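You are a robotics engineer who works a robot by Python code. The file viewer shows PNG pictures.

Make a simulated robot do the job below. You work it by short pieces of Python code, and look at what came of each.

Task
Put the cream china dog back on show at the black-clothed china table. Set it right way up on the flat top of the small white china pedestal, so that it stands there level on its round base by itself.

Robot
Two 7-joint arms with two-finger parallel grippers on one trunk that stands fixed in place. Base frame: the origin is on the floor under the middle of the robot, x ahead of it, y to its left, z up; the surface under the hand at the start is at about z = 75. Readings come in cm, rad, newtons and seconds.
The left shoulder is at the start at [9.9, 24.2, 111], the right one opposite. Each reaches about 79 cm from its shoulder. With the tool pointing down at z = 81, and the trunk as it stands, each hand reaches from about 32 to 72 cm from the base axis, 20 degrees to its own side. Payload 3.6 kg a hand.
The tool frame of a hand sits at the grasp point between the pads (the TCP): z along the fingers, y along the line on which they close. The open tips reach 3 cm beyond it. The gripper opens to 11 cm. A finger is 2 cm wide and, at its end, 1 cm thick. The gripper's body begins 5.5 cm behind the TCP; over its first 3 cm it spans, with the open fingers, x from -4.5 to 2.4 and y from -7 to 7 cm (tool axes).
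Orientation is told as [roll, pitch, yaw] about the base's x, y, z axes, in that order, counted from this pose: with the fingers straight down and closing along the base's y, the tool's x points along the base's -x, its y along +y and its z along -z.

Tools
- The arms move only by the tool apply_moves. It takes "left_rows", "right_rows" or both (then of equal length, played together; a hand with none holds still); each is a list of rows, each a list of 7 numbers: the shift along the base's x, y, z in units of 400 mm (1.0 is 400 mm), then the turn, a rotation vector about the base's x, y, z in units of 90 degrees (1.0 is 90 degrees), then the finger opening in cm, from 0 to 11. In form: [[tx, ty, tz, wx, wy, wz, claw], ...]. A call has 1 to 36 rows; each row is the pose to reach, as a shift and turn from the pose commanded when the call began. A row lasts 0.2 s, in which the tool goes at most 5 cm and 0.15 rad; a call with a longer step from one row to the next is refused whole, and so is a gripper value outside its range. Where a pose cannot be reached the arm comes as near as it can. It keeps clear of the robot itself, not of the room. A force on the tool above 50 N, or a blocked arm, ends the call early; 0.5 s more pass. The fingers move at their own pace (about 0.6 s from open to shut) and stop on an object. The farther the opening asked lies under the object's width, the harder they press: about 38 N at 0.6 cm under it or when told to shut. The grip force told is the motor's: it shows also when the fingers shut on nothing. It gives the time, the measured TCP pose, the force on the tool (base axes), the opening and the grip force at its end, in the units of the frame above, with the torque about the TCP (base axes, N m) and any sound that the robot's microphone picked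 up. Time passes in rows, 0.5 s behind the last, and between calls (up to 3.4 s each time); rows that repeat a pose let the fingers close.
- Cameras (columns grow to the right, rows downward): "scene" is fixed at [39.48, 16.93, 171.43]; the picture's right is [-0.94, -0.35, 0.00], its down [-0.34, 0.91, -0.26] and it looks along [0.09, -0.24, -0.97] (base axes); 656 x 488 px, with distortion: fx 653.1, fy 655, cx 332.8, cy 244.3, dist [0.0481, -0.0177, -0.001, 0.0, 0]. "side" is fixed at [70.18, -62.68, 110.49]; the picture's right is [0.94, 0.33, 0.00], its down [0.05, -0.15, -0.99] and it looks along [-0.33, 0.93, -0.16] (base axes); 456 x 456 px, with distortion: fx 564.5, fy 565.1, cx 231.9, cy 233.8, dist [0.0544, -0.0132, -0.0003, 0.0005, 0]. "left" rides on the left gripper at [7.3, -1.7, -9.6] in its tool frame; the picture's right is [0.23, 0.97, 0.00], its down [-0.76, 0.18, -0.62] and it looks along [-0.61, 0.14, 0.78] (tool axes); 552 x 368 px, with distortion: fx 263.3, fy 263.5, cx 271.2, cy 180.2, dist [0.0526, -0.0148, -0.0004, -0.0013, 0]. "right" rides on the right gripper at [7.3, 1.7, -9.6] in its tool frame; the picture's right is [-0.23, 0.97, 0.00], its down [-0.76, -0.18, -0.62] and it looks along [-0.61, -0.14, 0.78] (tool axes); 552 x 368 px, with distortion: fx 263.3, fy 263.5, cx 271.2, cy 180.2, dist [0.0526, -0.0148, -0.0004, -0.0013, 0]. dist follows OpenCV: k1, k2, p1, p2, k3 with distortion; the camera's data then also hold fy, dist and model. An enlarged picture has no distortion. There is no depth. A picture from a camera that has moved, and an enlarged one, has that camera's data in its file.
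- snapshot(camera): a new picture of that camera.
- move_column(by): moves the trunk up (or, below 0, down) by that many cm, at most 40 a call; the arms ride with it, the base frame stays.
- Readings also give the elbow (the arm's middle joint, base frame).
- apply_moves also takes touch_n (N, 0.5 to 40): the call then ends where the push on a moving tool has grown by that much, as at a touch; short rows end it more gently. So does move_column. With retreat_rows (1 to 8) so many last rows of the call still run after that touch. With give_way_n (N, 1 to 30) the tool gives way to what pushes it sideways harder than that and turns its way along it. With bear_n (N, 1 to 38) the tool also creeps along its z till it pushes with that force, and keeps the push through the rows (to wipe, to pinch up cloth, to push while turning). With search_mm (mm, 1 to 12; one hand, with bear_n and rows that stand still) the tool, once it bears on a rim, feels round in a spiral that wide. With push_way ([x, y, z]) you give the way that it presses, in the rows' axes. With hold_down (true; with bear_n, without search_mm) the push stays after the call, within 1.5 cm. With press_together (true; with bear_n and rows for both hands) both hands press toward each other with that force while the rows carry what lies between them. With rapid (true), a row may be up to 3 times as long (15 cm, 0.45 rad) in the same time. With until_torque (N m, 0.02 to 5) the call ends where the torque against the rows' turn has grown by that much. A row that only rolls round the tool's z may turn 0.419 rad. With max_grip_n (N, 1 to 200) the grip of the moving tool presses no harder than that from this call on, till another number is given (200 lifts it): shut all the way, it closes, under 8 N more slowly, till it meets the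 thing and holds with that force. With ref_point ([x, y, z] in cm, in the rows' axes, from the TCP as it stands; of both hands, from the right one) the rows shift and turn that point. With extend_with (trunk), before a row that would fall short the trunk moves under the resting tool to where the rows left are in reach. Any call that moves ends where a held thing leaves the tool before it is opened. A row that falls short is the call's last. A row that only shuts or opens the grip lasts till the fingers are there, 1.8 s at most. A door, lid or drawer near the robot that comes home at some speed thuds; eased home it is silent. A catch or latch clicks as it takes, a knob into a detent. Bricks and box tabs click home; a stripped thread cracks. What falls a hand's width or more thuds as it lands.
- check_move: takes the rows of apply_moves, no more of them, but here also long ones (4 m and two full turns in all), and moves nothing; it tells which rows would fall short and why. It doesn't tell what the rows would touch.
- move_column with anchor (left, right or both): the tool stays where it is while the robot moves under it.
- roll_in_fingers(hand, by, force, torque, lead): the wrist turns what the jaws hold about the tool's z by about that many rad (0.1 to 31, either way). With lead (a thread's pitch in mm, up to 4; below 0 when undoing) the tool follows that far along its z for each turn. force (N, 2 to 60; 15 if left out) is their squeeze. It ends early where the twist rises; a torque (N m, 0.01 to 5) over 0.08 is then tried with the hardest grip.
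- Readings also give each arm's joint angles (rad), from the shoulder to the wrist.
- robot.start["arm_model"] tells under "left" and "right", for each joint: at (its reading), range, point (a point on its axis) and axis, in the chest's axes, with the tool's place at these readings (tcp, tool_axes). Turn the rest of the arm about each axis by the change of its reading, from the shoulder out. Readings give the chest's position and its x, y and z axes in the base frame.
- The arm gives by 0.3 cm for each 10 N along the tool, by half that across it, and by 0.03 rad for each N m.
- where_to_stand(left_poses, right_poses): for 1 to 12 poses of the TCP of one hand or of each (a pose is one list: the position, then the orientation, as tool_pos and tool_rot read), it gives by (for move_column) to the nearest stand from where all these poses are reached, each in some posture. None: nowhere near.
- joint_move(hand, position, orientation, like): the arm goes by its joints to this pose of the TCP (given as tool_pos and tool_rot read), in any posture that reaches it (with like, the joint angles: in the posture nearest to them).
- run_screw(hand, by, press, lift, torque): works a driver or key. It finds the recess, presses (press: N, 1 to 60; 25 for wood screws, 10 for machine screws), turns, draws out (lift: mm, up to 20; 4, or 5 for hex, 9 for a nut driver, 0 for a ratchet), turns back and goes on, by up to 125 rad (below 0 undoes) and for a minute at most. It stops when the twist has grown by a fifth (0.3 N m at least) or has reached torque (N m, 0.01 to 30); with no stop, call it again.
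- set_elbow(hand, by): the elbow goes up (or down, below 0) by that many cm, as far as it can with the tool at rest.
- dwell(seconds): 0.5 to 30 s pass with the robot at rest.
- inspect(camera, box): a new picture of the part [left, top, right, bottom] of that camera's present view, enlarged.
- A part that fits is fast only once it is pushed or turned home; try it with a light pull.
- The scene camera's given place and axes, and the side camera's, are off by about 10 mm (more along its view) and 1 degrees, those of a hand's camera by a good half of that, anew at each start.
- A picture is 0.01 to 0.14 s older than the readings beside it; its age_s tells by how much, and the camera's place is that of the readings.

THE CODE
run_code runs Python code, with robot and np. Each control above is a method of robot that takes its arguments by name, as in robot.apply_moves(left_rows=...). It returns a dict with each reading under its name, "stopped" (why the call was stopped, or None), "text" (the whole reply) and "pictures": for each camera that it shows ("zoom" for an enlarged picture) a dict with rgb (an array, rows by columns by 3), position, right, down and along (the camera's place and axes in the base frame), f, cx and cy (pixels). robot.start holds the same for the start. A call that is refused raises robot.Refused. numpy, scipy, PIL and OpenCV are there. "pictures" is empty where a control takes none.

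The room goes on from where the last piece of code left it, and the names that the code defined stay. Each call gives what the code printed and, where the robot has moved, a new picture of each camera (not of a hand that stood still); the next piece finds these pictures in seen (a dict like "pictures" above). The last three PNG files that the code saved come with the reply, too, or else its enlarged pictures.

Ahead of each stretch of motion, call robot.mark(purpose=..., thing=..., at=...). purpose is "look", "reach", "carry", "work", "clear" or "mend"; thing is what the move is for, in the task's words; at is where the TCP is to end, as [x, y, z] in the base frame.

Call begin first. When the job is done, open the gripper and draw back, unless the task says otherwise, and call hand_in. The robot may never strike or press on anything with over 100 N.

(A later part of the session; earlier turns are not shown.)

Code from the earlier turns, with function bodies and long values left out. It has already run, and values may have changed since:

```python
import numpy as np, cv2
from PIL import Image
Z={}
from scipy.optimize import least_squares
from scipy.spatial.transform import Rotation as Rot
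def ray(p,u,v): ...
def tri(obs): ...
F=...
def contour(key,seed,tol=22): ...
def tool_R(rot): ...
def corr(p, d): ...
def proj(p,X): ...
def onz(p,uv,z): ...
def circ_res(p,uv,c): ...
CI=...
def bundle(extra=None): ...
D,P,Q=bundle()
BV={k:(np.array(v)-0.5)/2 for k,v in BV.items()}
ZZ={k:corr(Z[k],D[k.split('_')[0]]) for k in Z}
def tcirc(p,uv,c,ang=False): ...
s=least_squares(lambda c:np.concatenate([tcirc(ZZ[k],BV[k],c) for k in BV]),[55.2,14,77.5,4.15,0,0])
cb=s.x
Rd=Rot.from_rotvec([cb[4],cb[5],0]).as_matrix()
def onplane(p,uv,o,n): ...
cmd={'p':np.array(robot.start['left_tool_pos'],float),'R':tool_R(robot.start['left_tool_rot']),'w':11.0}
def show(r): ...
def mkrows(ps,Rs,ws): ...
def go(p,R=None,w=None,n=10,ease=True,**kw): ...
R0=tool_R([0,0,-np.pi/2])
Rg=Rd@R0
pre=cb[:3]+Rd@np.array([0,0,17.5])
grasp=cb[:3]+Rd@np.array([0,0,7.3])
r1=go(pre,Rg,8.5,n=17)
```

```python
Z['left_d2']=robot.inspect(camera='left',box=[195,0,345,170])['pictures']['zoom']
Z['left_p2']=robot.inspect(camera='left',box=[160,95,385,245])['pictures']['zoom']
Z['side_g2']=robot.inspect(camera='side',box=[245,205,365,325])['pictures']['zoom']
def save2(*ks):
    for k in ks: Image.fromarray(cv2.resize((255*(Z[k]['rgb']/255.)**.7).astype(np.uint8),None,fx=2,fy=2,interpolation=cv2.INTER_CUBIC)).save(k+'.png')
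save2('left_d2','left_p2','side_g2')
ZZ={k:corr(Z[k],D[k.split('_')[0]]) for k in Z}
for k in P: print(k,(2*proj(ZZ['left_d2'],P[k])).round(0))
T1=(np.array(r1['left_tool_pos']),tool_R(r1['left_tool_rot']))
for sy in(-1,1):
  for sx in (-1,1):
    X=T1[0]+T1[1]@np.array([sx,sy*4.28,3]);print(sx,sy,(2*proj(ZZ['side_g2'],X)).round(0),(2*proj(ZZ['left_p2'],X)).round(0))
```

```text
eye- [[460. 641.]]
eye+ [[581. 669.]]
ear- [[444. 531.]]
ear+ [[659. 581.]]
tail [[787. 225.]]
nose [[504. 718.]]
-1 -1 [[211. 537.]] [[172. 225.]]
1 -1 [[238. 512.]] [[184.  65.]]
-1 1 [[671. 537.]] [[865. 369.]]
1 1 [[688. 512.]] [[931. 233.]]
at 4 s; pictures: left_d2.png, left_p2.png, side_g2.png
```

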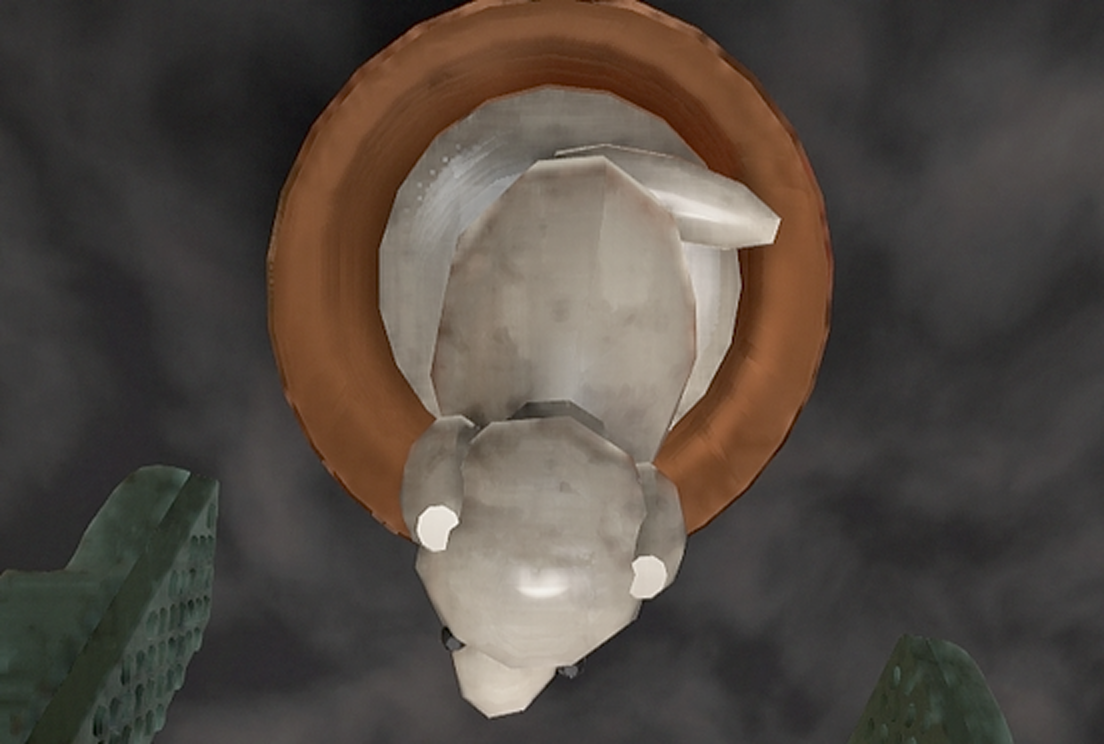

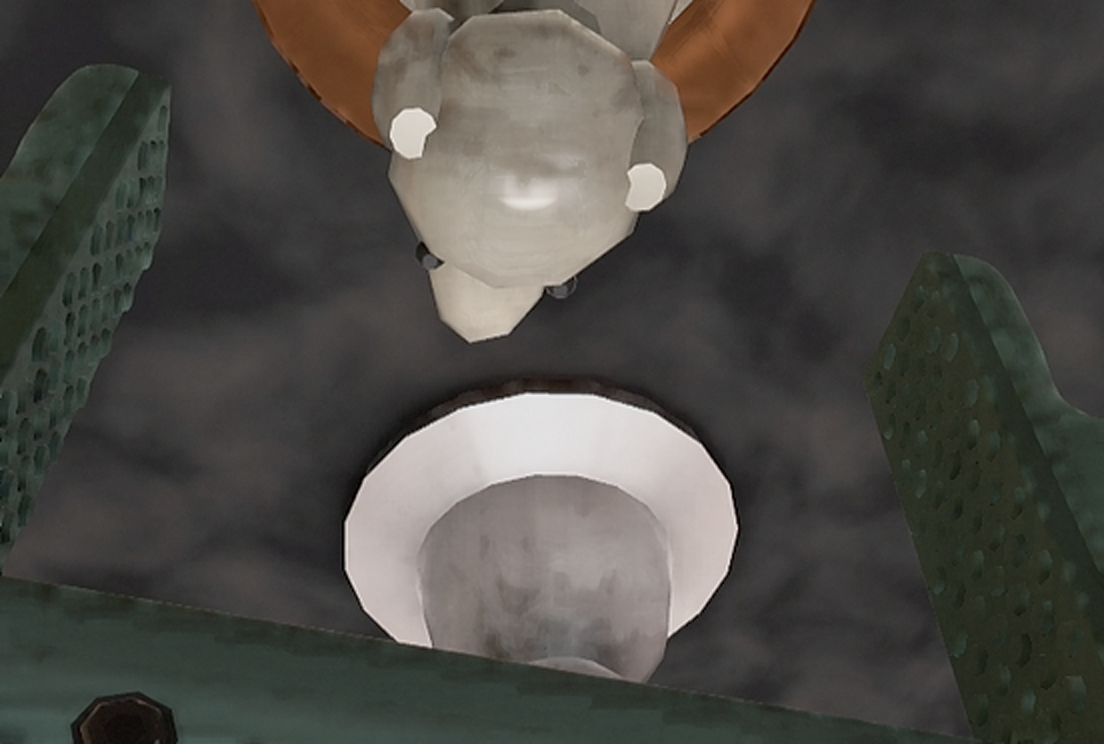

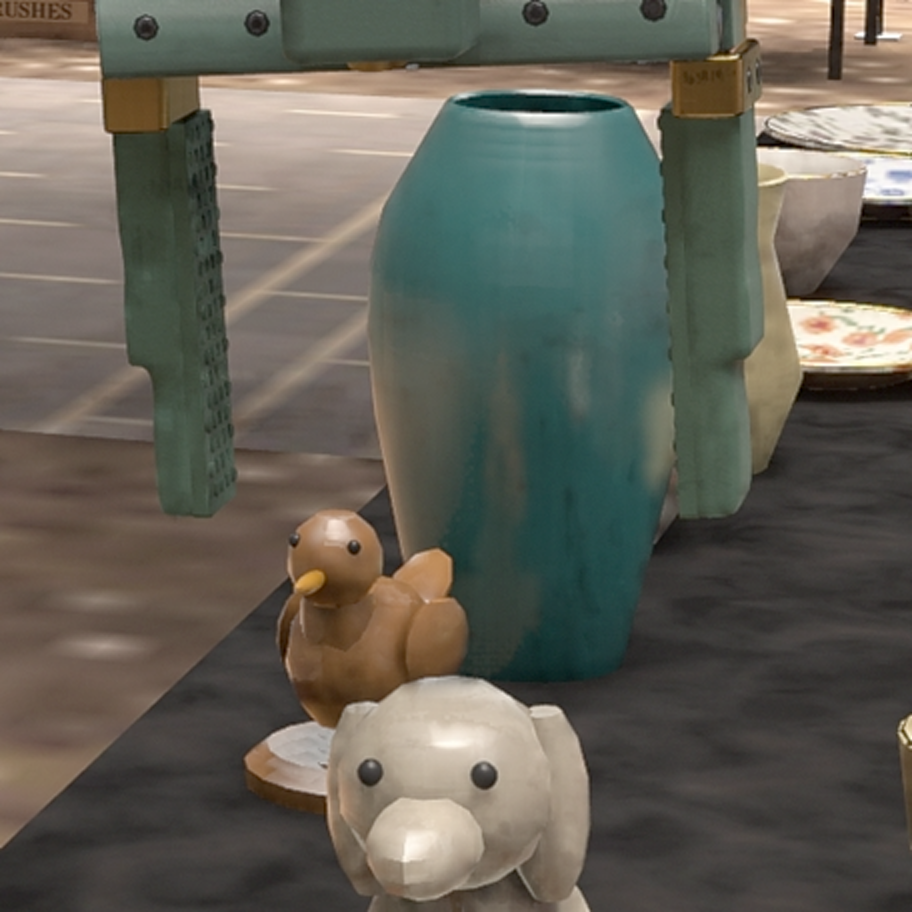

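```python
F['eye-'].append(('left_d2',453/2,638/2));F['eye+'].append(('left_d2',571/2,665/2))
F['ear-'].append(('left_d2',437/2,527/2));F['ear+'].append(('left_d2',648/2,577/2));F['tail'].append(('left_d2',777/2,230/2))
BV['left_d2']=(np.array([(393,360),(378,307),(379,252),(396,194),(435,140),(488,103),(548,85),(609,91),(664,119),(741,283),(730,342),(699,399)])-.5)/2
CI['foot']['left_p2']=(np.array([(366,612),(344,568),(345,520),(368,474),(410,433),(468,405),(534,392),(601,395),(659,414),(706,447),(733,488),(738,534),(720,580),(686,624)])-.5)/2
CI['rim']['left_d2']=(np.array([(267,270),(283,180),(335,92),(405,30),(690,27),(765,92),(818,180),(833,270),(820,365),(775,455),(715,520),(350,497),(290,408)])-.5)/2
CI.pop('base',None)
def extra(D,P,Q):
    r=[]
    ps=corr(Z['side_g2'],D['side']);pl=corr(Z['left_p2'],D['left'])
    X=[T1[0]+T1[1]@np.array([0,sy*4.3,3]) for sy in(-1,1)]
    r.append(((2*proj(ps,X)-[(222,510),(686,510)])/6).ravel())
    r.append(((2*proj(pl,X)-[(167,145),(897,305)])/10).ravel())
    return np.concatenate(r)
D,P,Q=bundle(extra)
ZZ={k:corr(Z[k],D[k.split('_')[0]]) for k in Z}
s=least_squares(lambda c:np.concatenate([tcirc(ZZ[k],BV[k],c) for k in BV]),cb)
cb=s.x;print(cb[:4].round(2),np.degrees(cb[4:]).round(2),np.std(s.fun))
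Rd=Rot.from_rotvec([cb[4],cb[5],0]).as_matrix()
DOG={k:Rd.T@(P[k]-cb[:3]) for k in P}
for k in P:print(k,DOG[k].round(2))
print(extra(D,P,Q).round(1))
for nm,uv,yy in [('headtop',(205,55),13),('ear+out',(276,110),13.2),('ear-out',(144,110),13.2),('earbot',(257,167),13.2),('body+',(290,200),14.5),('body+2',(293,245),14.5),('body-',(155,220),14.5)]:
    n=np.array([-.2,.98,0])
    X=onplane(ZZ['side_dog'],uv,np.array([54.5,yy,85]),n)[0];print(nm,X.round(2),(Rd.T@(X-cb[:3])).round(2))
X=onplane(ZZ['side_g2'],(420/2,66/2),T1[0]+T1[1]@np.array([-2.4,0,0]),T1[1][:,0])[0];print('palm',T1[1].T@(X-T1[0]))
```

```text
rms 0.379607139359071
scene [-0.184  0.698 -0.404 -0.003  0.011 -0.017]
side [-0.519  0.176 -0.43   0.002  0.004 -0.002]
left [-0.036  0.138 -0.729  0.005 -0.001 -0.01 ]
right [-0.171 -0.139  0.812  0.002 -0.004  0.004]
eye- [53.14 10.91 87.8 ] [0.06 0.07 0.1 ]
eye+ [55.24 10.88 87.98] [0.07 0.08 0.1 ]
ear- [52.46 13.14 88.35] [0.06 0.07 0.1 ]
ear+ [55.88 13.11 88.62] [0.07 0.07 0.1 ]
tail [58.93 16.83 79.12] [0.14 0.14 0.26]
nose [54.38  8.88 86.88] [0.15 0.16 0.22]
top [59.98 -6.05 84.9   3.55] [0.13 0.16 0.11 0.02]
foot [59.99 -6.04 75.9   6.21] [0.13 0.16 0.16 0.04]
rim [54.79 13.98 79.5   6.03] [0.06 0.07 0.13 0.04]
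[55.09 14.02 77.2   4.16] [ 0.31 -4.36] 0.5620539725915122
eye- [-1.14 -3.06 10.73]
eye+ [ 0.97 -3.08 10.75]
ear- [-1.78 -0.82 11.32]
ear+ [ 1.65 -0.85 11.33]
tail [3.97 2.82 1.6 ]
nose [ 0.03 -5.09  9.74]
[ 1.   0.2 -0.5 -0.1  0.7  0.7 -0.6  0.1]
headtop [54.13 12.92 89.11] [-0.05 -1.03 11.95]
ear+out [56.69 13.65 87.06] [ 2.34 -0.32  9.71]
ear-out [51.93 12.68 86.85] [-2.42 -1.29  9.87]
earbot [56.06 13.52 84.84] [ 1.55 -0.46  7.54]
body+ [57.08 15.03 83.18] [2.44 1.04 5.81]
body+2 [57.24 15.06 81.41] [2.46 1.06 4.03]
body- [52.12 14.02 82.14] [-2.58  0.02  5.15]
palm [-2.4         0.4480378  -5.65908508]
at 4 s; pictures: none, as the robot has not moved
```

```python
Rd=Rot.from_rotvec(np.radians([0.55,-4.6,0])).as_matrix();Rg=Rd@R0
DOG={k:Rd.T@(P[k]-cb[:3]) for k in P}
grasp=cb[:3]+Rd@np.array([0,-0.15,7.3]);print(grasp)
robot.mark(purpose='reach',thing='cream china dog',at=grasp.round(1).tolist())
r2=go(grasp,Rg,7.5,n=9)
if not r2['stopped'] and np.linalg.norm(r2['left_force'])<3:
    r3=robot.apply_moves(left_rows=[[0,0,0,0,0,0,0]],max_grip_n=16);cmd['w']=0;show(r3)
    Z['side_g3']=robot.inspect(camera='side',box=[250,275,370,395])['pictures']['zoom']
```

```text
[54.50519724 13.80150624 84.47621002]
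stopped None
time_s 6.7
left_tool_pos [54.46, 13.76, 84.51]
left_tool_rot [0.074, 0.012, -1.574]
left_force [-0.3, -0.8, -1.3]
left_wrist_torque [-0.01, -0.02, 0.0]
left_width 7.61
left_grasp_force 0.1
left_elbow [36.31, 36.59, 99.08]
right_tool_pos [45.19, -14.84, 110.64]
[]
stopped None
time_s 8.9
left_tool_pos [54.42, 13.81, 84.56]
left_tool_rot [0.081, 0.007, -1.571]
left_force [1.0, -1.3, 0.6]
left_wrist_torque [-0.03, -0.05, -0.01]
left_width 4.81
left_grasp_force 14.5
left_elbow [35.9, 36.79, 98.93]
right_tool_pos [45.26, -14.77, 110.78]
[]
at 9 s; pictures: scene, left, side, 023_zoom.png
```

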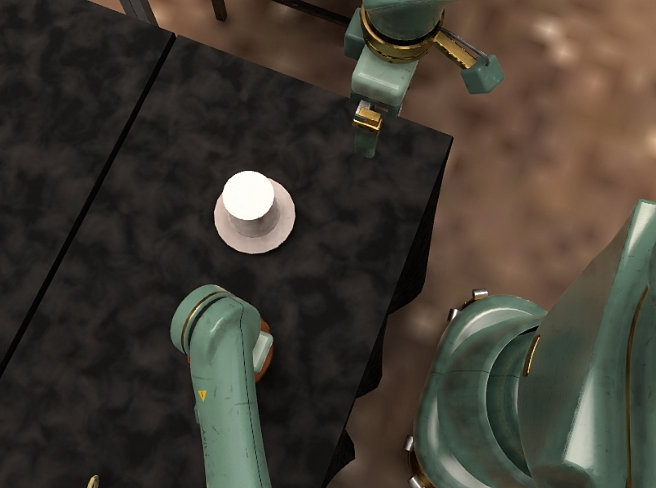

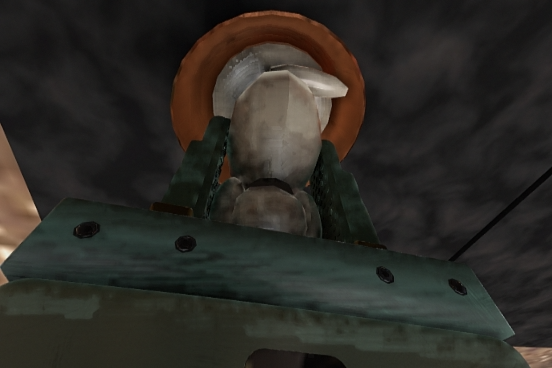

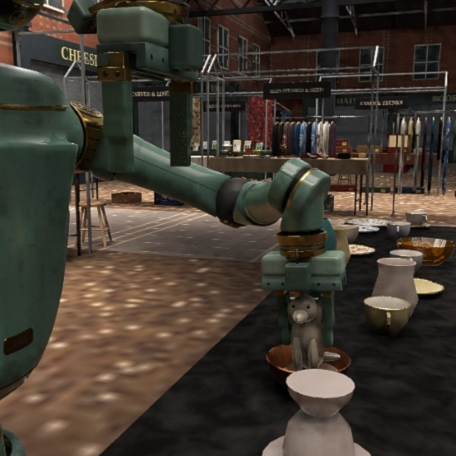

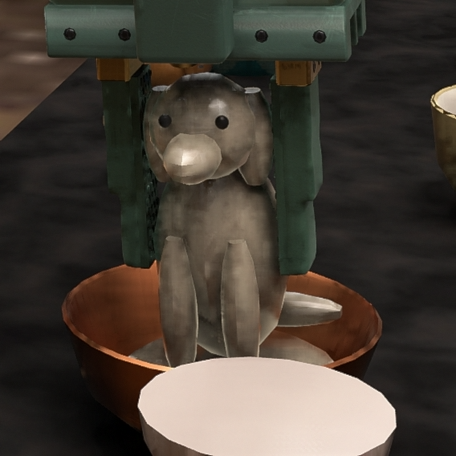

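```python
Z['left_d3']=robot.inspect(camera='left',box=[195,25,365,145])['pictures']['zoom']
T3=(np.array(r3['left_tool_pos']),tool_R(r3['left_tool_rot']))
robot.mark(purpose='carry',thing='cream china dog',at=[60.0,-6.2,93.0])
n=12;t=np.arange(1,n+1)/n;s=t*t*(3-2*t)
u=np.clip((s-.3)/.7,0,1)
rv=Rot.from_matrix(R0@cmd['R'].T).as_rotvec()
ps=[cmd['p']+np.array([0,0,11.5])*a+np.array([.6,-2,0])*b**2 for a,b in zip(s,u)]
Rs=[Rot.from_rotvec(b*rv).as_matrix()@cmd['R'] for b in u]
r4=robot.apply_moves(left_rows=np.array(mkrows(ps,Rs,[0]*n)).tolist());show(r4)
cmd.update(p=ps[-1],R=Rs[-1])
Z['left_d4']=robot.inspect(camera='left',box=[195,25,365,145])['pictures']['zoom']
Z['side_d4']=robot.inspect(camera='side',box=[250,205,370,325])['pictures']['zoom']
Z['right_d4']=robot.inspect(camera='right',box=[420,20,552,160])['pictures']['zoom']
save2('left_d4','side_d4','right_d4')
```

```text
stopped None
time_s 11.6
left_tool_pos [55.12, 11.8, 96.01]
left_tool_rot [-0.006, 0.0, -1.573]
left_force [0.9, 0.9, -2.8]
left_wrist_torque [-0.01, 0.03, 0.0]
left_width 4.81
left_grasp_force 15.6
left_elbow [39.04, 34.72, 107.86]
right_tool_pos [45.25, -14.76, 110.79]
[]
at 12 s; pictures: scene, left, side, left_d4.png, side_d4.png, right_d4.png
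```

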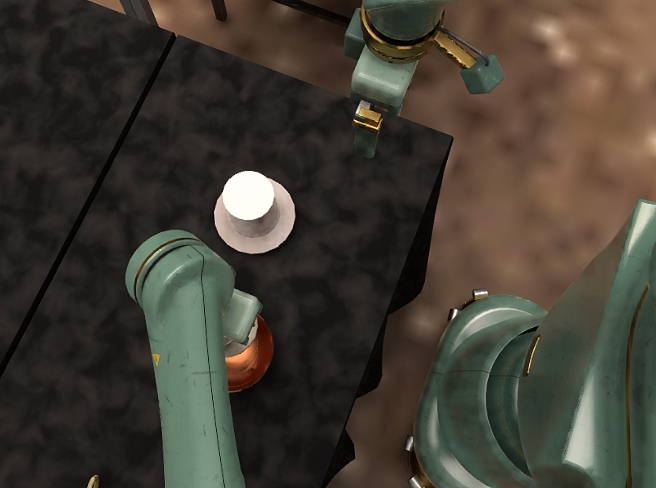

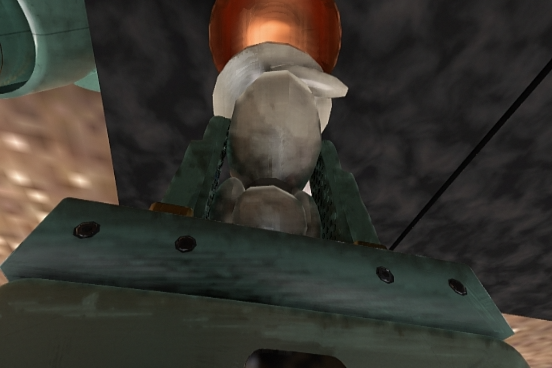

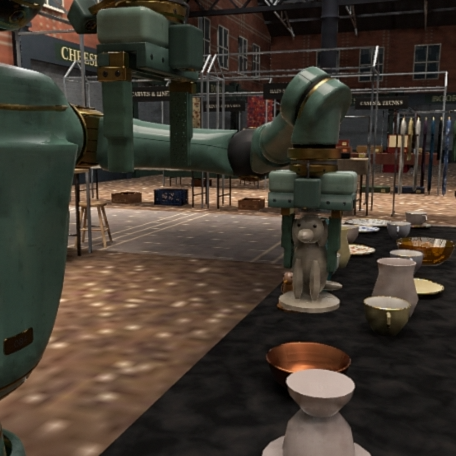

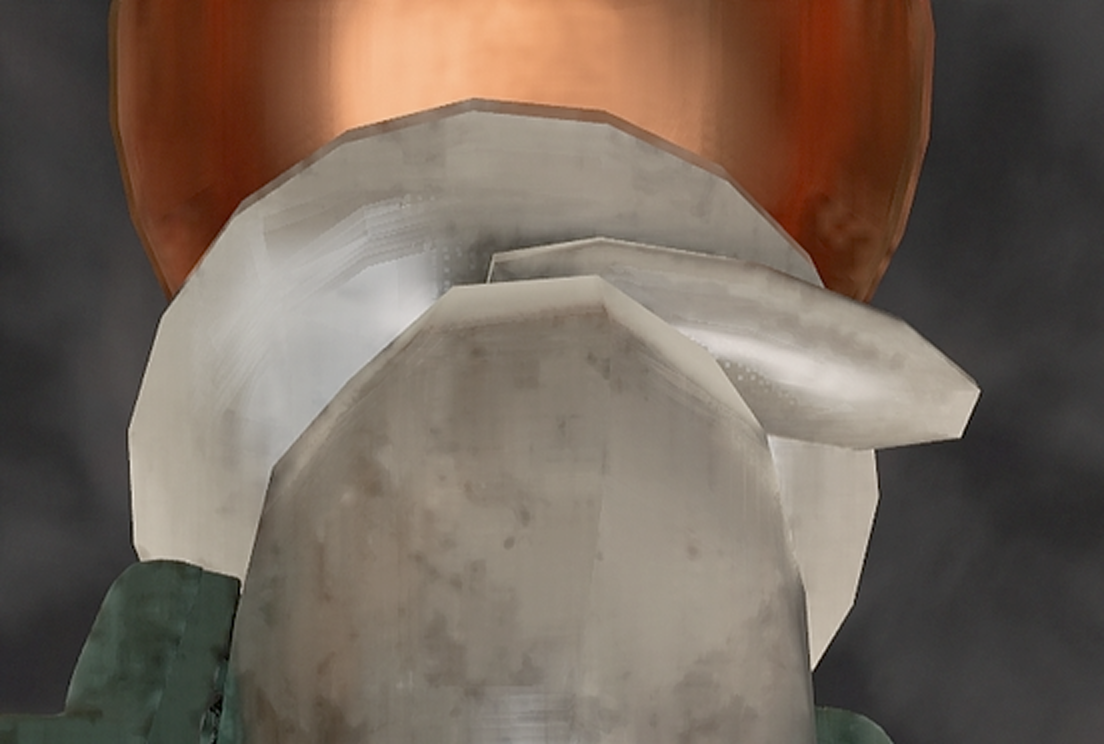

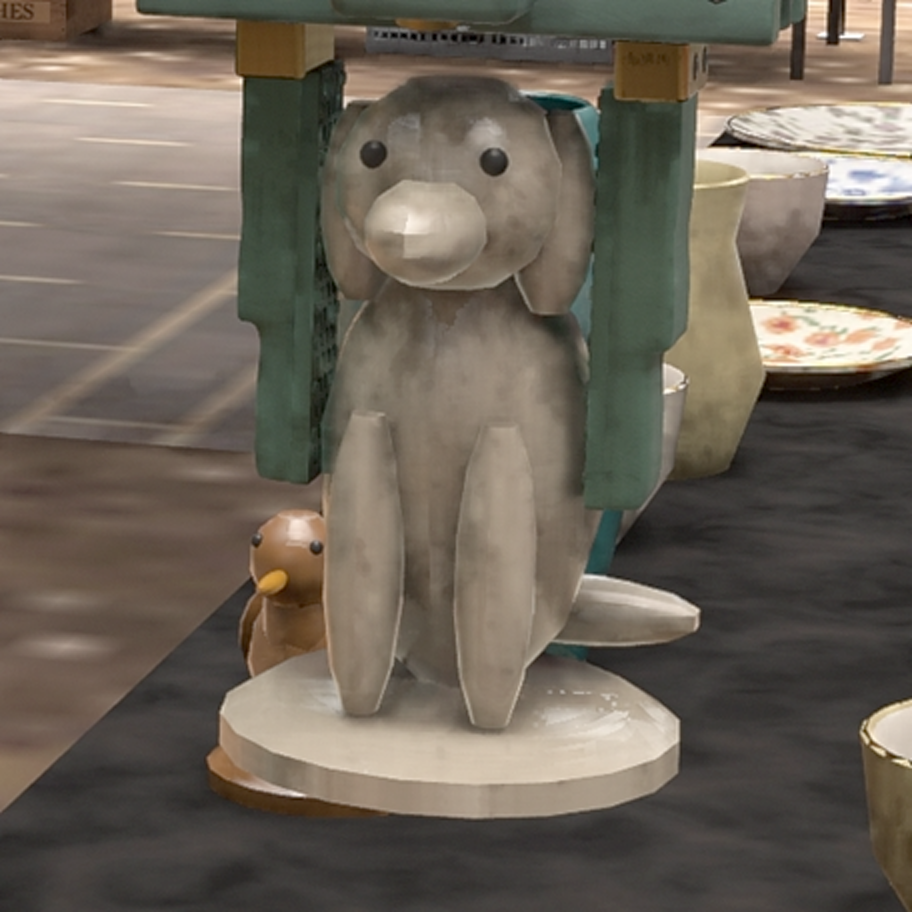

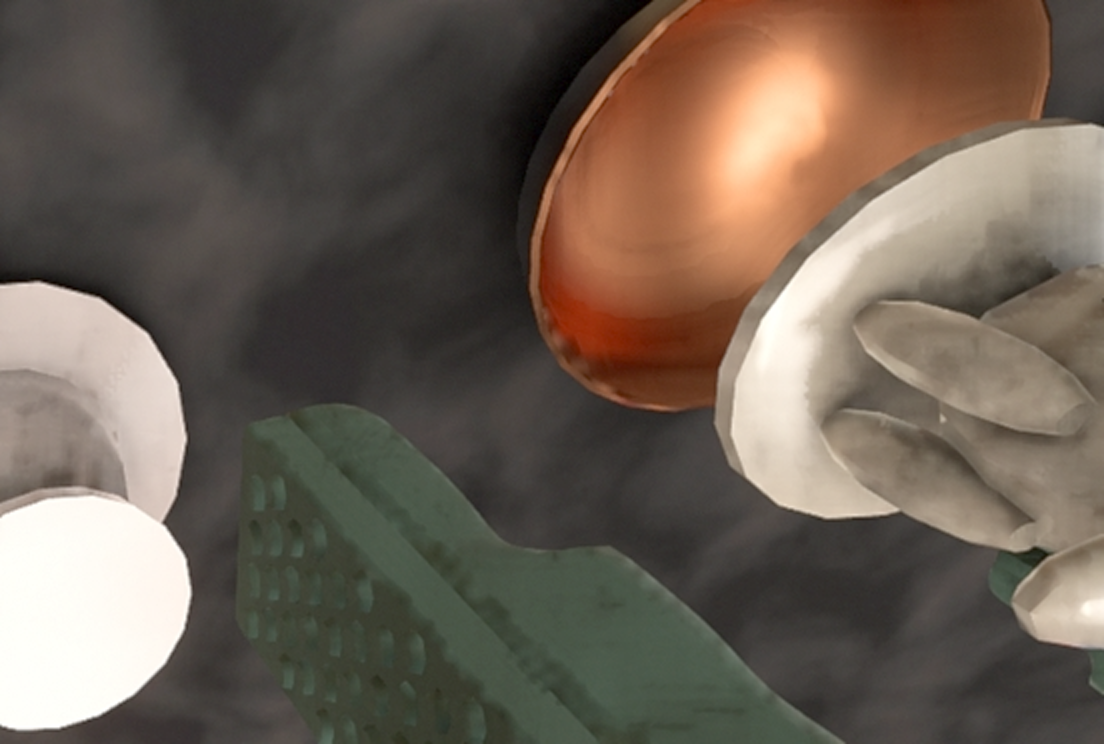

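```python
ZZ={k:corr(Z[k],D[k.split('_')[0]]) for k in Z}
B4={'left_d4':[(135,550),(128,432),(163,316),(241,215),(349,143),(476,110),(605,123),(722,178),(879,495),(855,603)],
'side_d4':[(220,713),(229,692),(260,674),(237,735),(275,756),(337,773),(410,783),(488,785),(562,779),(625,765),(666,746),(680,723),(668,703),(634,682)],
'right_d4':[(1100,126),(1026,126),(946,155),(866,207),(798,277),(751,352),(731,424),(744,476),(780,509),(838,520)]}
B4={k:(np.array(v)-.5)/2 for k,v in B4.items()}
s=least_squares(lambda c:np.concatenate([tcirc(ZZ[k],B4[k],c) for k in B4]),[55.1,12,88.7,4.16,0,0])
c4=s.x;print(c4[:4].round(2),np.degrees(c4[4:]).round(2),np.std(s.fun));print(c4[:3]-r4['left_tool_pos'])
for k in B4:print(k,tcirc(ZZ[k],B4[k],c4,True).round(1))
def rr(x):
    R=Rot.from_rotvec([x[3],x[4],x[5]]).as_matrix();c=np.r_[x[:3],4.16,x[3:5]]
    r=[tcirc(ZZ[k],B4[k],c)/(3 if 'left' in k else 1) for k in B4]
    r.append((proj(ZZ['side_d4'],[x[:3]+R@DOG[k] for k in('eye-','eye+')])-np.array([(373,153),(494,161)])/2).ravel())
    return np.concatenate(r)
s=least_squares(rr,[55.1,12,88.7,0,0,0]);print(s.x[:3].round(2),np.degrees(s.x[3:]).round(2),np.std(s.fun))
print(cmd['p'],Q['top'])
```

```text
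[55.15 11.99 88.82  4.13] [0.96 0.02] 1.8958600023342147
[ 0.02733929  0.18573134 -7.19309273]
left_d4 [-161.5  179.5  161.   142.5  124.5  107.1   90.1   72.7   18.4    0.3]
side_d4 [-161.7  179.8  161.2 -143.2 -124.8 -106.3  -88.7  -70.8  -52.1  -31.6
  -11.    10.1   27.9   47.8]
right_d4 [ 157.8  177.7 -163.4 -143.1 -120.9  -97.8  -74.5  -53.8  -34.1  -14.1]
[55.15 11.97 88.83] [0.94 0.12 0.77] 1.7831555966503172
[55.10519724 11.80150624 95.97621002] [59.98217148 -6.04813614 84.89655831  3.54618752]
at 12 s; pictures: none, as the robot has not moved
```

```python
Rp=Rot.from_rotvec(np.radians([-0.7,0,0])).as_matrix()@R0
tgt=np.array([59.95,-6.15,93.8])
robot.mark(purpose='carry',thing='cream china dog',at=[59.95,-6.15,92.7])
n=14;t=np.arange(1,n+1)/n;s=t*t*(3-2*t)
rv=Rot.from_matrix(Rp@cmd['R'].T).as_rotvec();d=tgt-cmd['p']
u=np.clip((t-.5)/.5,0,1);u=u*u*(3-2*u)
ps=[cmd['p']+d*np.array([a,a,b]) for a,b in zip(s,u)]
Rs=[Rot.from_rotvec(a*rv).as_matrix()@cmd['R'] for a in s]
rows=np.array(mkrows(ps,Rs,[0]*n)).tolist()
ck=robot.check_move(left_rows=rows)['text'];print(ck)
if 'every row' in ck:
    r5=robot.apply_moves(left_rows=rows);show(r5);cmd.update(p=ps[-1],R=Rs[-1])
    Z['side_d5']=robot.inspect(camera='side',box=[260,305,380,425])['pictures']['zoom']
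    Z['right_d5']=robot.inspect(camera='right',box=[290,85,420,195])['pictures']['zoom']
    Z['left_d5']=robot.inspect(camera='left',box=[180,0,380,145])['pictures']['zoom']
    save2('left_d5','side_d5','right_d5')
```

```text
every row is in reach
stopped None
time_s 14.7
left_tool_pos [59.95, -6.15, 93.93]
left_tool_rot [-0.001, -0.01, -1.573]
left_force [-0.4, -0.9, -2.4]
left_wrist_torque [0.01, -0.02, -0.01]
left_width 4.81
left_grasp_force 15.2
left_elbow [39.37, 14.31, 108.75]
right_tool_pos [45.25, -14.78, 110.79]
[]
at 15 s; pictures: scene, left, side, left_d5.png, side_d5.png, right_d5.png
```

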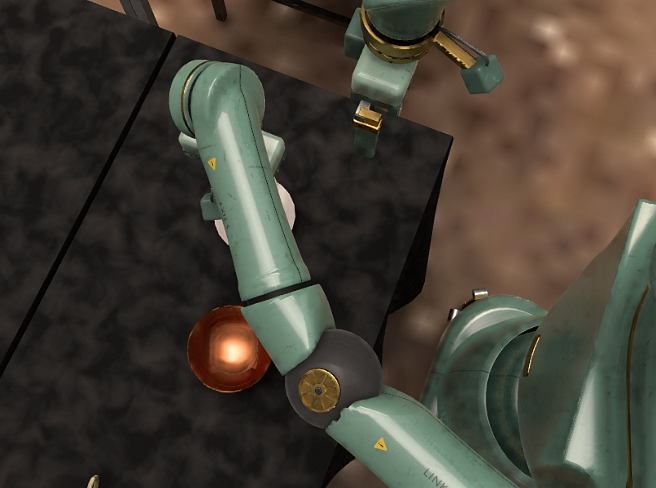

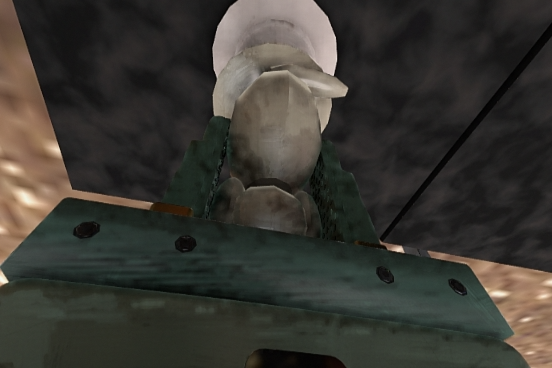

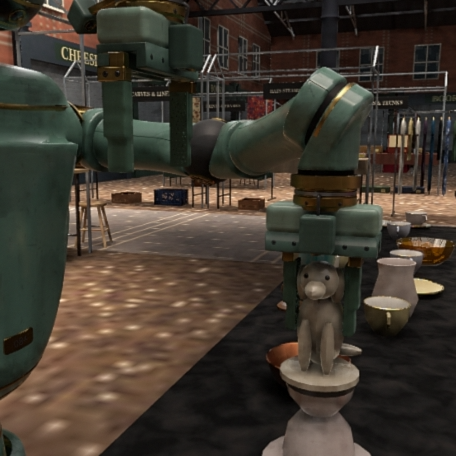

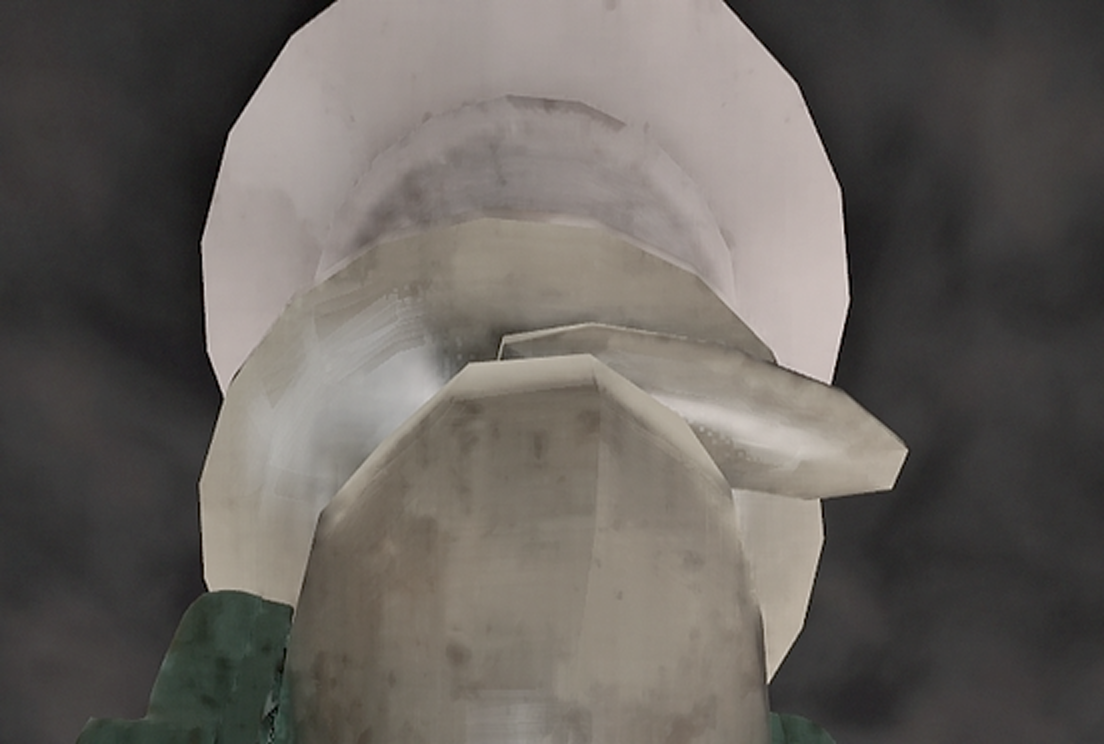

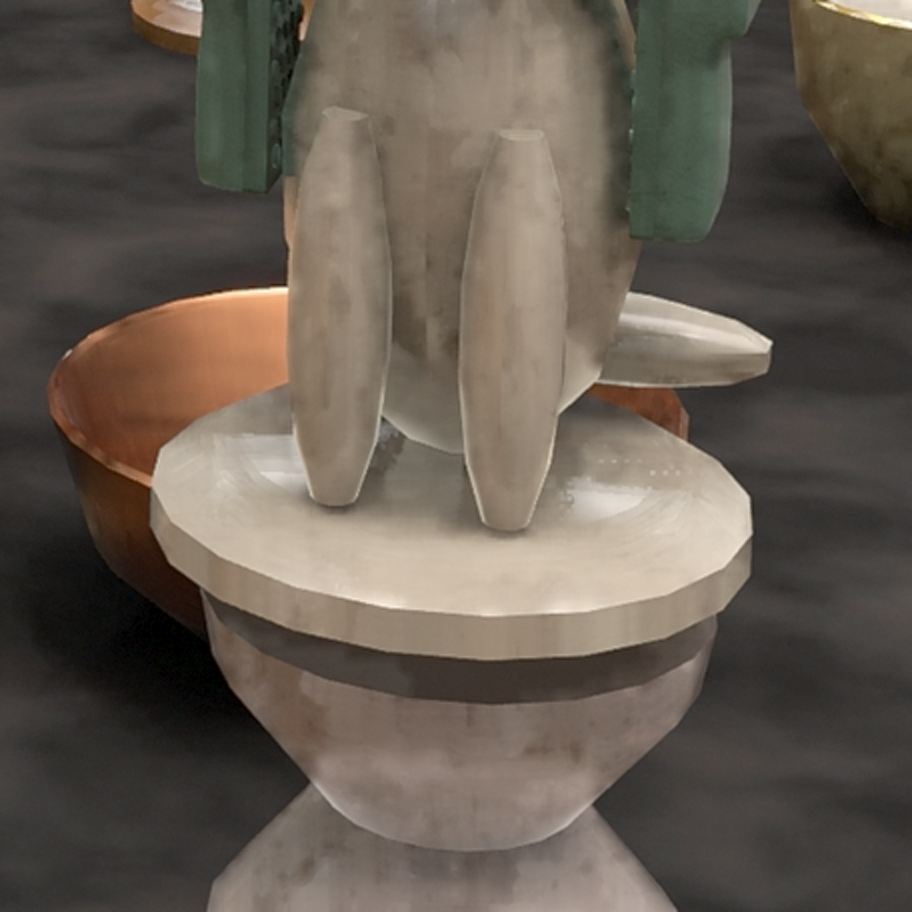

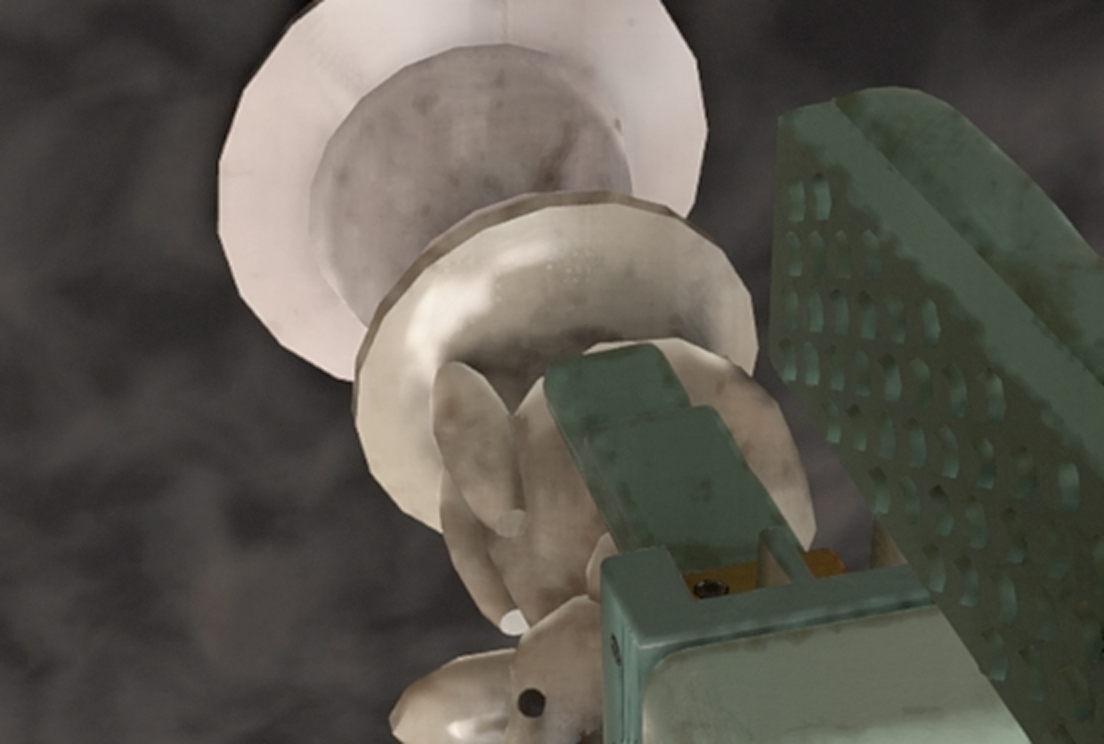

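```python
ZZ={k:corr(Z[k],D[k.split('_')[0]]) for k in Z}
B5={'side_d5':[(194,420),(160,450),(151,484),(170,522),(217,557),(291,587),(383,608),(486,616),(586,610),(670,593),(727,566),(753,533),(750,496),(719,461)],
'right_d5':[(402,510),(369,469),(357,414),(371,349),(409,287),(468,239),(538,209),(612,203),(679,218),(727,254),(753,305),(755,365)]}
B5={k:(np.array(v)-.5)/2 for k,v in B5.items()}
s=least_squares(lambda c:np.concatenate([tcirc(ZZ[k],B5[k],c) for k in B5]),[60,-6,86.7,4.16,0,0])
c5=s.x;print(c5[:4].round(2),np.degrees(c5[4:]).round(2),np.std(s.fun));print(c5[:3]-r5['left_tool_pos'],c5[:3]-Q['top'][:3])
for k,uv in {'left_d5':[(207,348),(201,243),(229,133),(291,36),(797,84),(841,188),(850,300)],'right_d5':[(281,347),(239,296),(218,230),(219,160),(243,92),(286,31),(695,56),(708,130),(696,201)]}.items():
    s=least_squares(lambda c:circ_res(ZZ[k],np.array(uv)/2,np.r_[c,Q['foot'][2:]]),[60,-6]);print(k,s.x.round(2),np.std(s.fun))
```

```text
[59.9  -6.16 86.44  4.16] [0.24 0.43] 1.3323734198481005
[-0.04583656 -0.00969803 -7.49351862] [-0.07800804 -0.11156188  1.53992307]
left_d5 [59.9  -5.98] 0.20876957217982822
right_d5 [60.15 -6.02] 0.4234326713323181
at 15 s; pictures: none, as the robot has not moved
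```

```python
robot.mark(purpose='carry',thing='cream china dog',at=[60.0,-6.08,92.8])
r6=go([60.02,-6.05,92.2],n=16,ease=False,touch_n=3.0)
print(r6['text'])
Z['side_d6']=robot.inspect(camera='side',box=[260,305,380,425])['pictures']['zoom'];save2('side_d6')
```

```text
stopped stopped in row 12 (left hand): the force on the tool changed by as much as was asked; the commanded pose now lies on the row's line, as far along as the tool got
time_s 17.5
left_tool_pos [59.93, -6.14, 92.96]
left_tool_rot [0.0, -0.012, -1.573]
left_force [-0.1, -0.1, -2.0]
left_wrist_torque [0.02, 0.0, 0.0]
left_width 4.81
left_grasp_force 14.8
left_elbow [39.84, 14.4, 108.07]
right_tool_pos [45.21, -14.75, 110.81]
[]
time_s: 17.5
left_tool_pos: [59.93, -6.14, 92.96]
left_tool_rot: [0.0, -0.012, -1.573]
left_force: [-0.1, -0.1, -2.0]
left_wrist_torque: [0.02, 0.0, 0.0]
left_width: 4.81
left_grasp_force: 14.8
left_joint angles: [1.667, -0.232, -1.178, 0.703, 1.918, -2.15, 0.051]
left_elbow: [39.84, 14.4, 108.07]
right_tool_pos: [45.21, -14.75, 110.81]
right_tool_rot: [0.001, 0.001, -0.001]
right_force: [0.0, 0.3, 0.5]
right_wrist_torque: [0.0, -0.01, 0.02]
right_width: 11.01
right_grasp_force: 0.1
right_joint angles: [2.379, 0.637, -1.689, 1.84, -1.751, 2.061, -2.635]
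right_elbow: [32.46, -40.14, 125.15]
left joints allow a turn about the tool's z of: [2.967, -3.142]
trunk travel left (down, up): [-22.7, 53.6]
chest position: [8.0, -0.02, 111.24]
chest axes: [[0.9752, 0.0, -0.2215], [0.0, 1.0, 0.0002], [0.2215, -0.0001, 0.9752]]
stopped in row 12 (left hand): the force on the tool changed by as much as was asked; the commanded pose now lies on the row's line, as far along as the tool got
at 18 s; pictures: scene, left, side, side_d6.png
```

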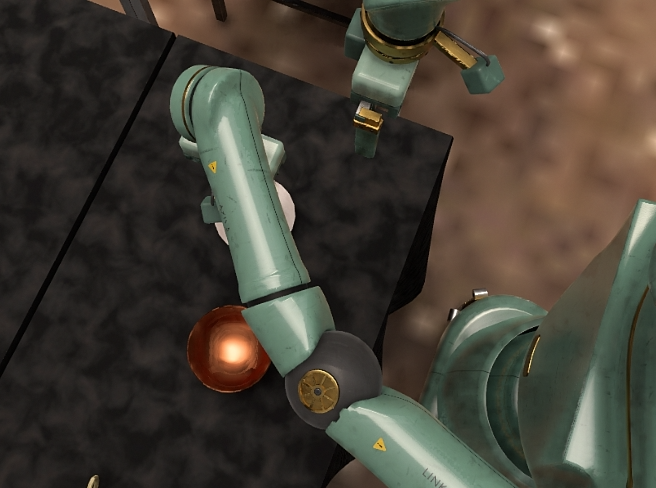

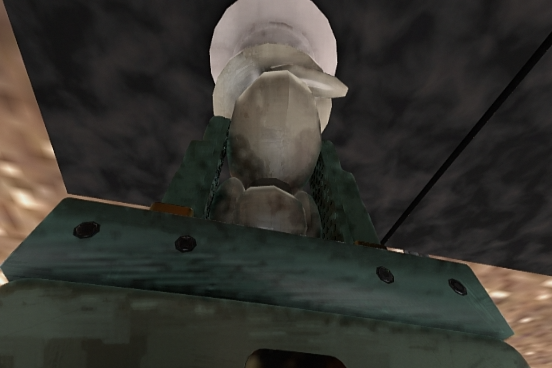

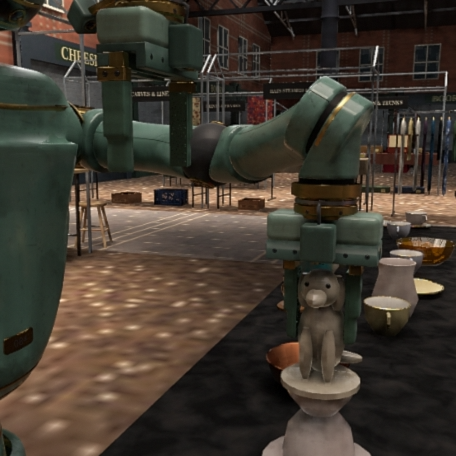

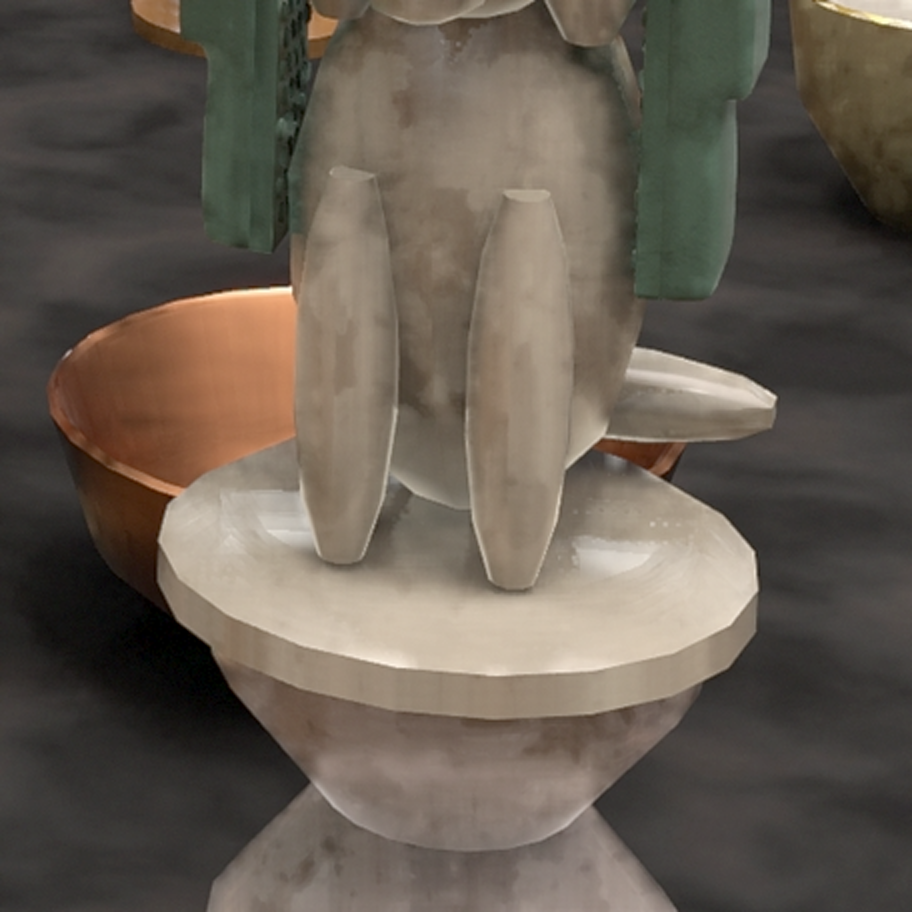

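```python
r7=robot.apply_moves(left_rows=[[0,0,-.05/40,0,0,0,0],[0,0,-.1/40,0,0,0,0]]);show(r7)
cmd['p']=cmd['p']+[0,0,-.1]
if r7['left_force'][2]>-1.2:
    robot.mark(purpose='clear',thing='cream china dog',at=[59.9,-3.0,108.0])
    r8=robot.apply_moves(left_rows=[[0,0,0,0,0,0,w] for w in (5.2,6,7,8.2)]);cmd['w']=8.2;show(r8)
    if r8['left_width']>7.5:
        n=11;t=np.arange(1,n+1)/n;s=t*t*(3-2*t);u=np.clip((s-.6)/.4,0,1)**2
        ps=[cmd['p']+np.array([0,3*b,15*a]) for a,b in zip(s,u)]
        r9=robot.apply_moves(left_rows=np.array(mkrows(ps,[cmd['R']]*n,8.2+2.8*s)).tolist());show(r9);cmd.update(p=ps[-1],w=11)
        Z['side_d9']=robot.inspect(camera='side',box=[240,260,410,430])['pictures']['zoom']
        Z['right_d9']=robot.inspect(camera='right',box=[290,70,420,215])['pictures']['zoom']
        Z['left_d9']=robot.inspect(camera='left',box=[200,0,350,150])['pictures']['zoom']
        save2('left_d9','side_d9','right_d9')
```

```text
stopped None
time_s 18.3
left_tool_pos [59.95, -6.03, 92.87]
left_tool_rot [0.001, -0.007, -1.572]
left_force [1.2, -0.9, 1.5]
left_wrist_torque [0.11, -0.05, 0.0]
left_width 4.81
left_grasp_force 15.5
left_elbow [39.53, 14.62, 108.26]
right_tool_pos [45.09, -14.75, 110.7]
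[]
stopped None
time_s 21.2
left_tool_pos [59.95, -6.07, 92.96]
left_tool_rot [-0.007, -0.008, -1.572]
left_force [0.0, 0.6, -0.1]
left_wrist_torque [-0.01, -0.04, 0.02]
left_width 8.2
left_grasp_force 0.0
left_elbow [39.39, 14.53, 108.2]
right_tool_pos [45.1, -14.75, 110.69]
[]
stopped None
time_s 23.7
left_tool_pos [59.94, -3.01, 107.96]
left_tool_rot [-0.001, -0.013, -1.571]
left_force [-0.3, 0.0, -0.1]
left_wrist_torque [-0.04, 0.01, -0.04]
left_width 10.9
left_grasp_force 0.0
left_elbow [39.03, 14.92, 116.88]
right_tool_pos [45.1, -14.74, 110.69]
[]
at 24 s; pictures: scene, left, side, left_d9.png, side_d9.png, right_d9.png
```

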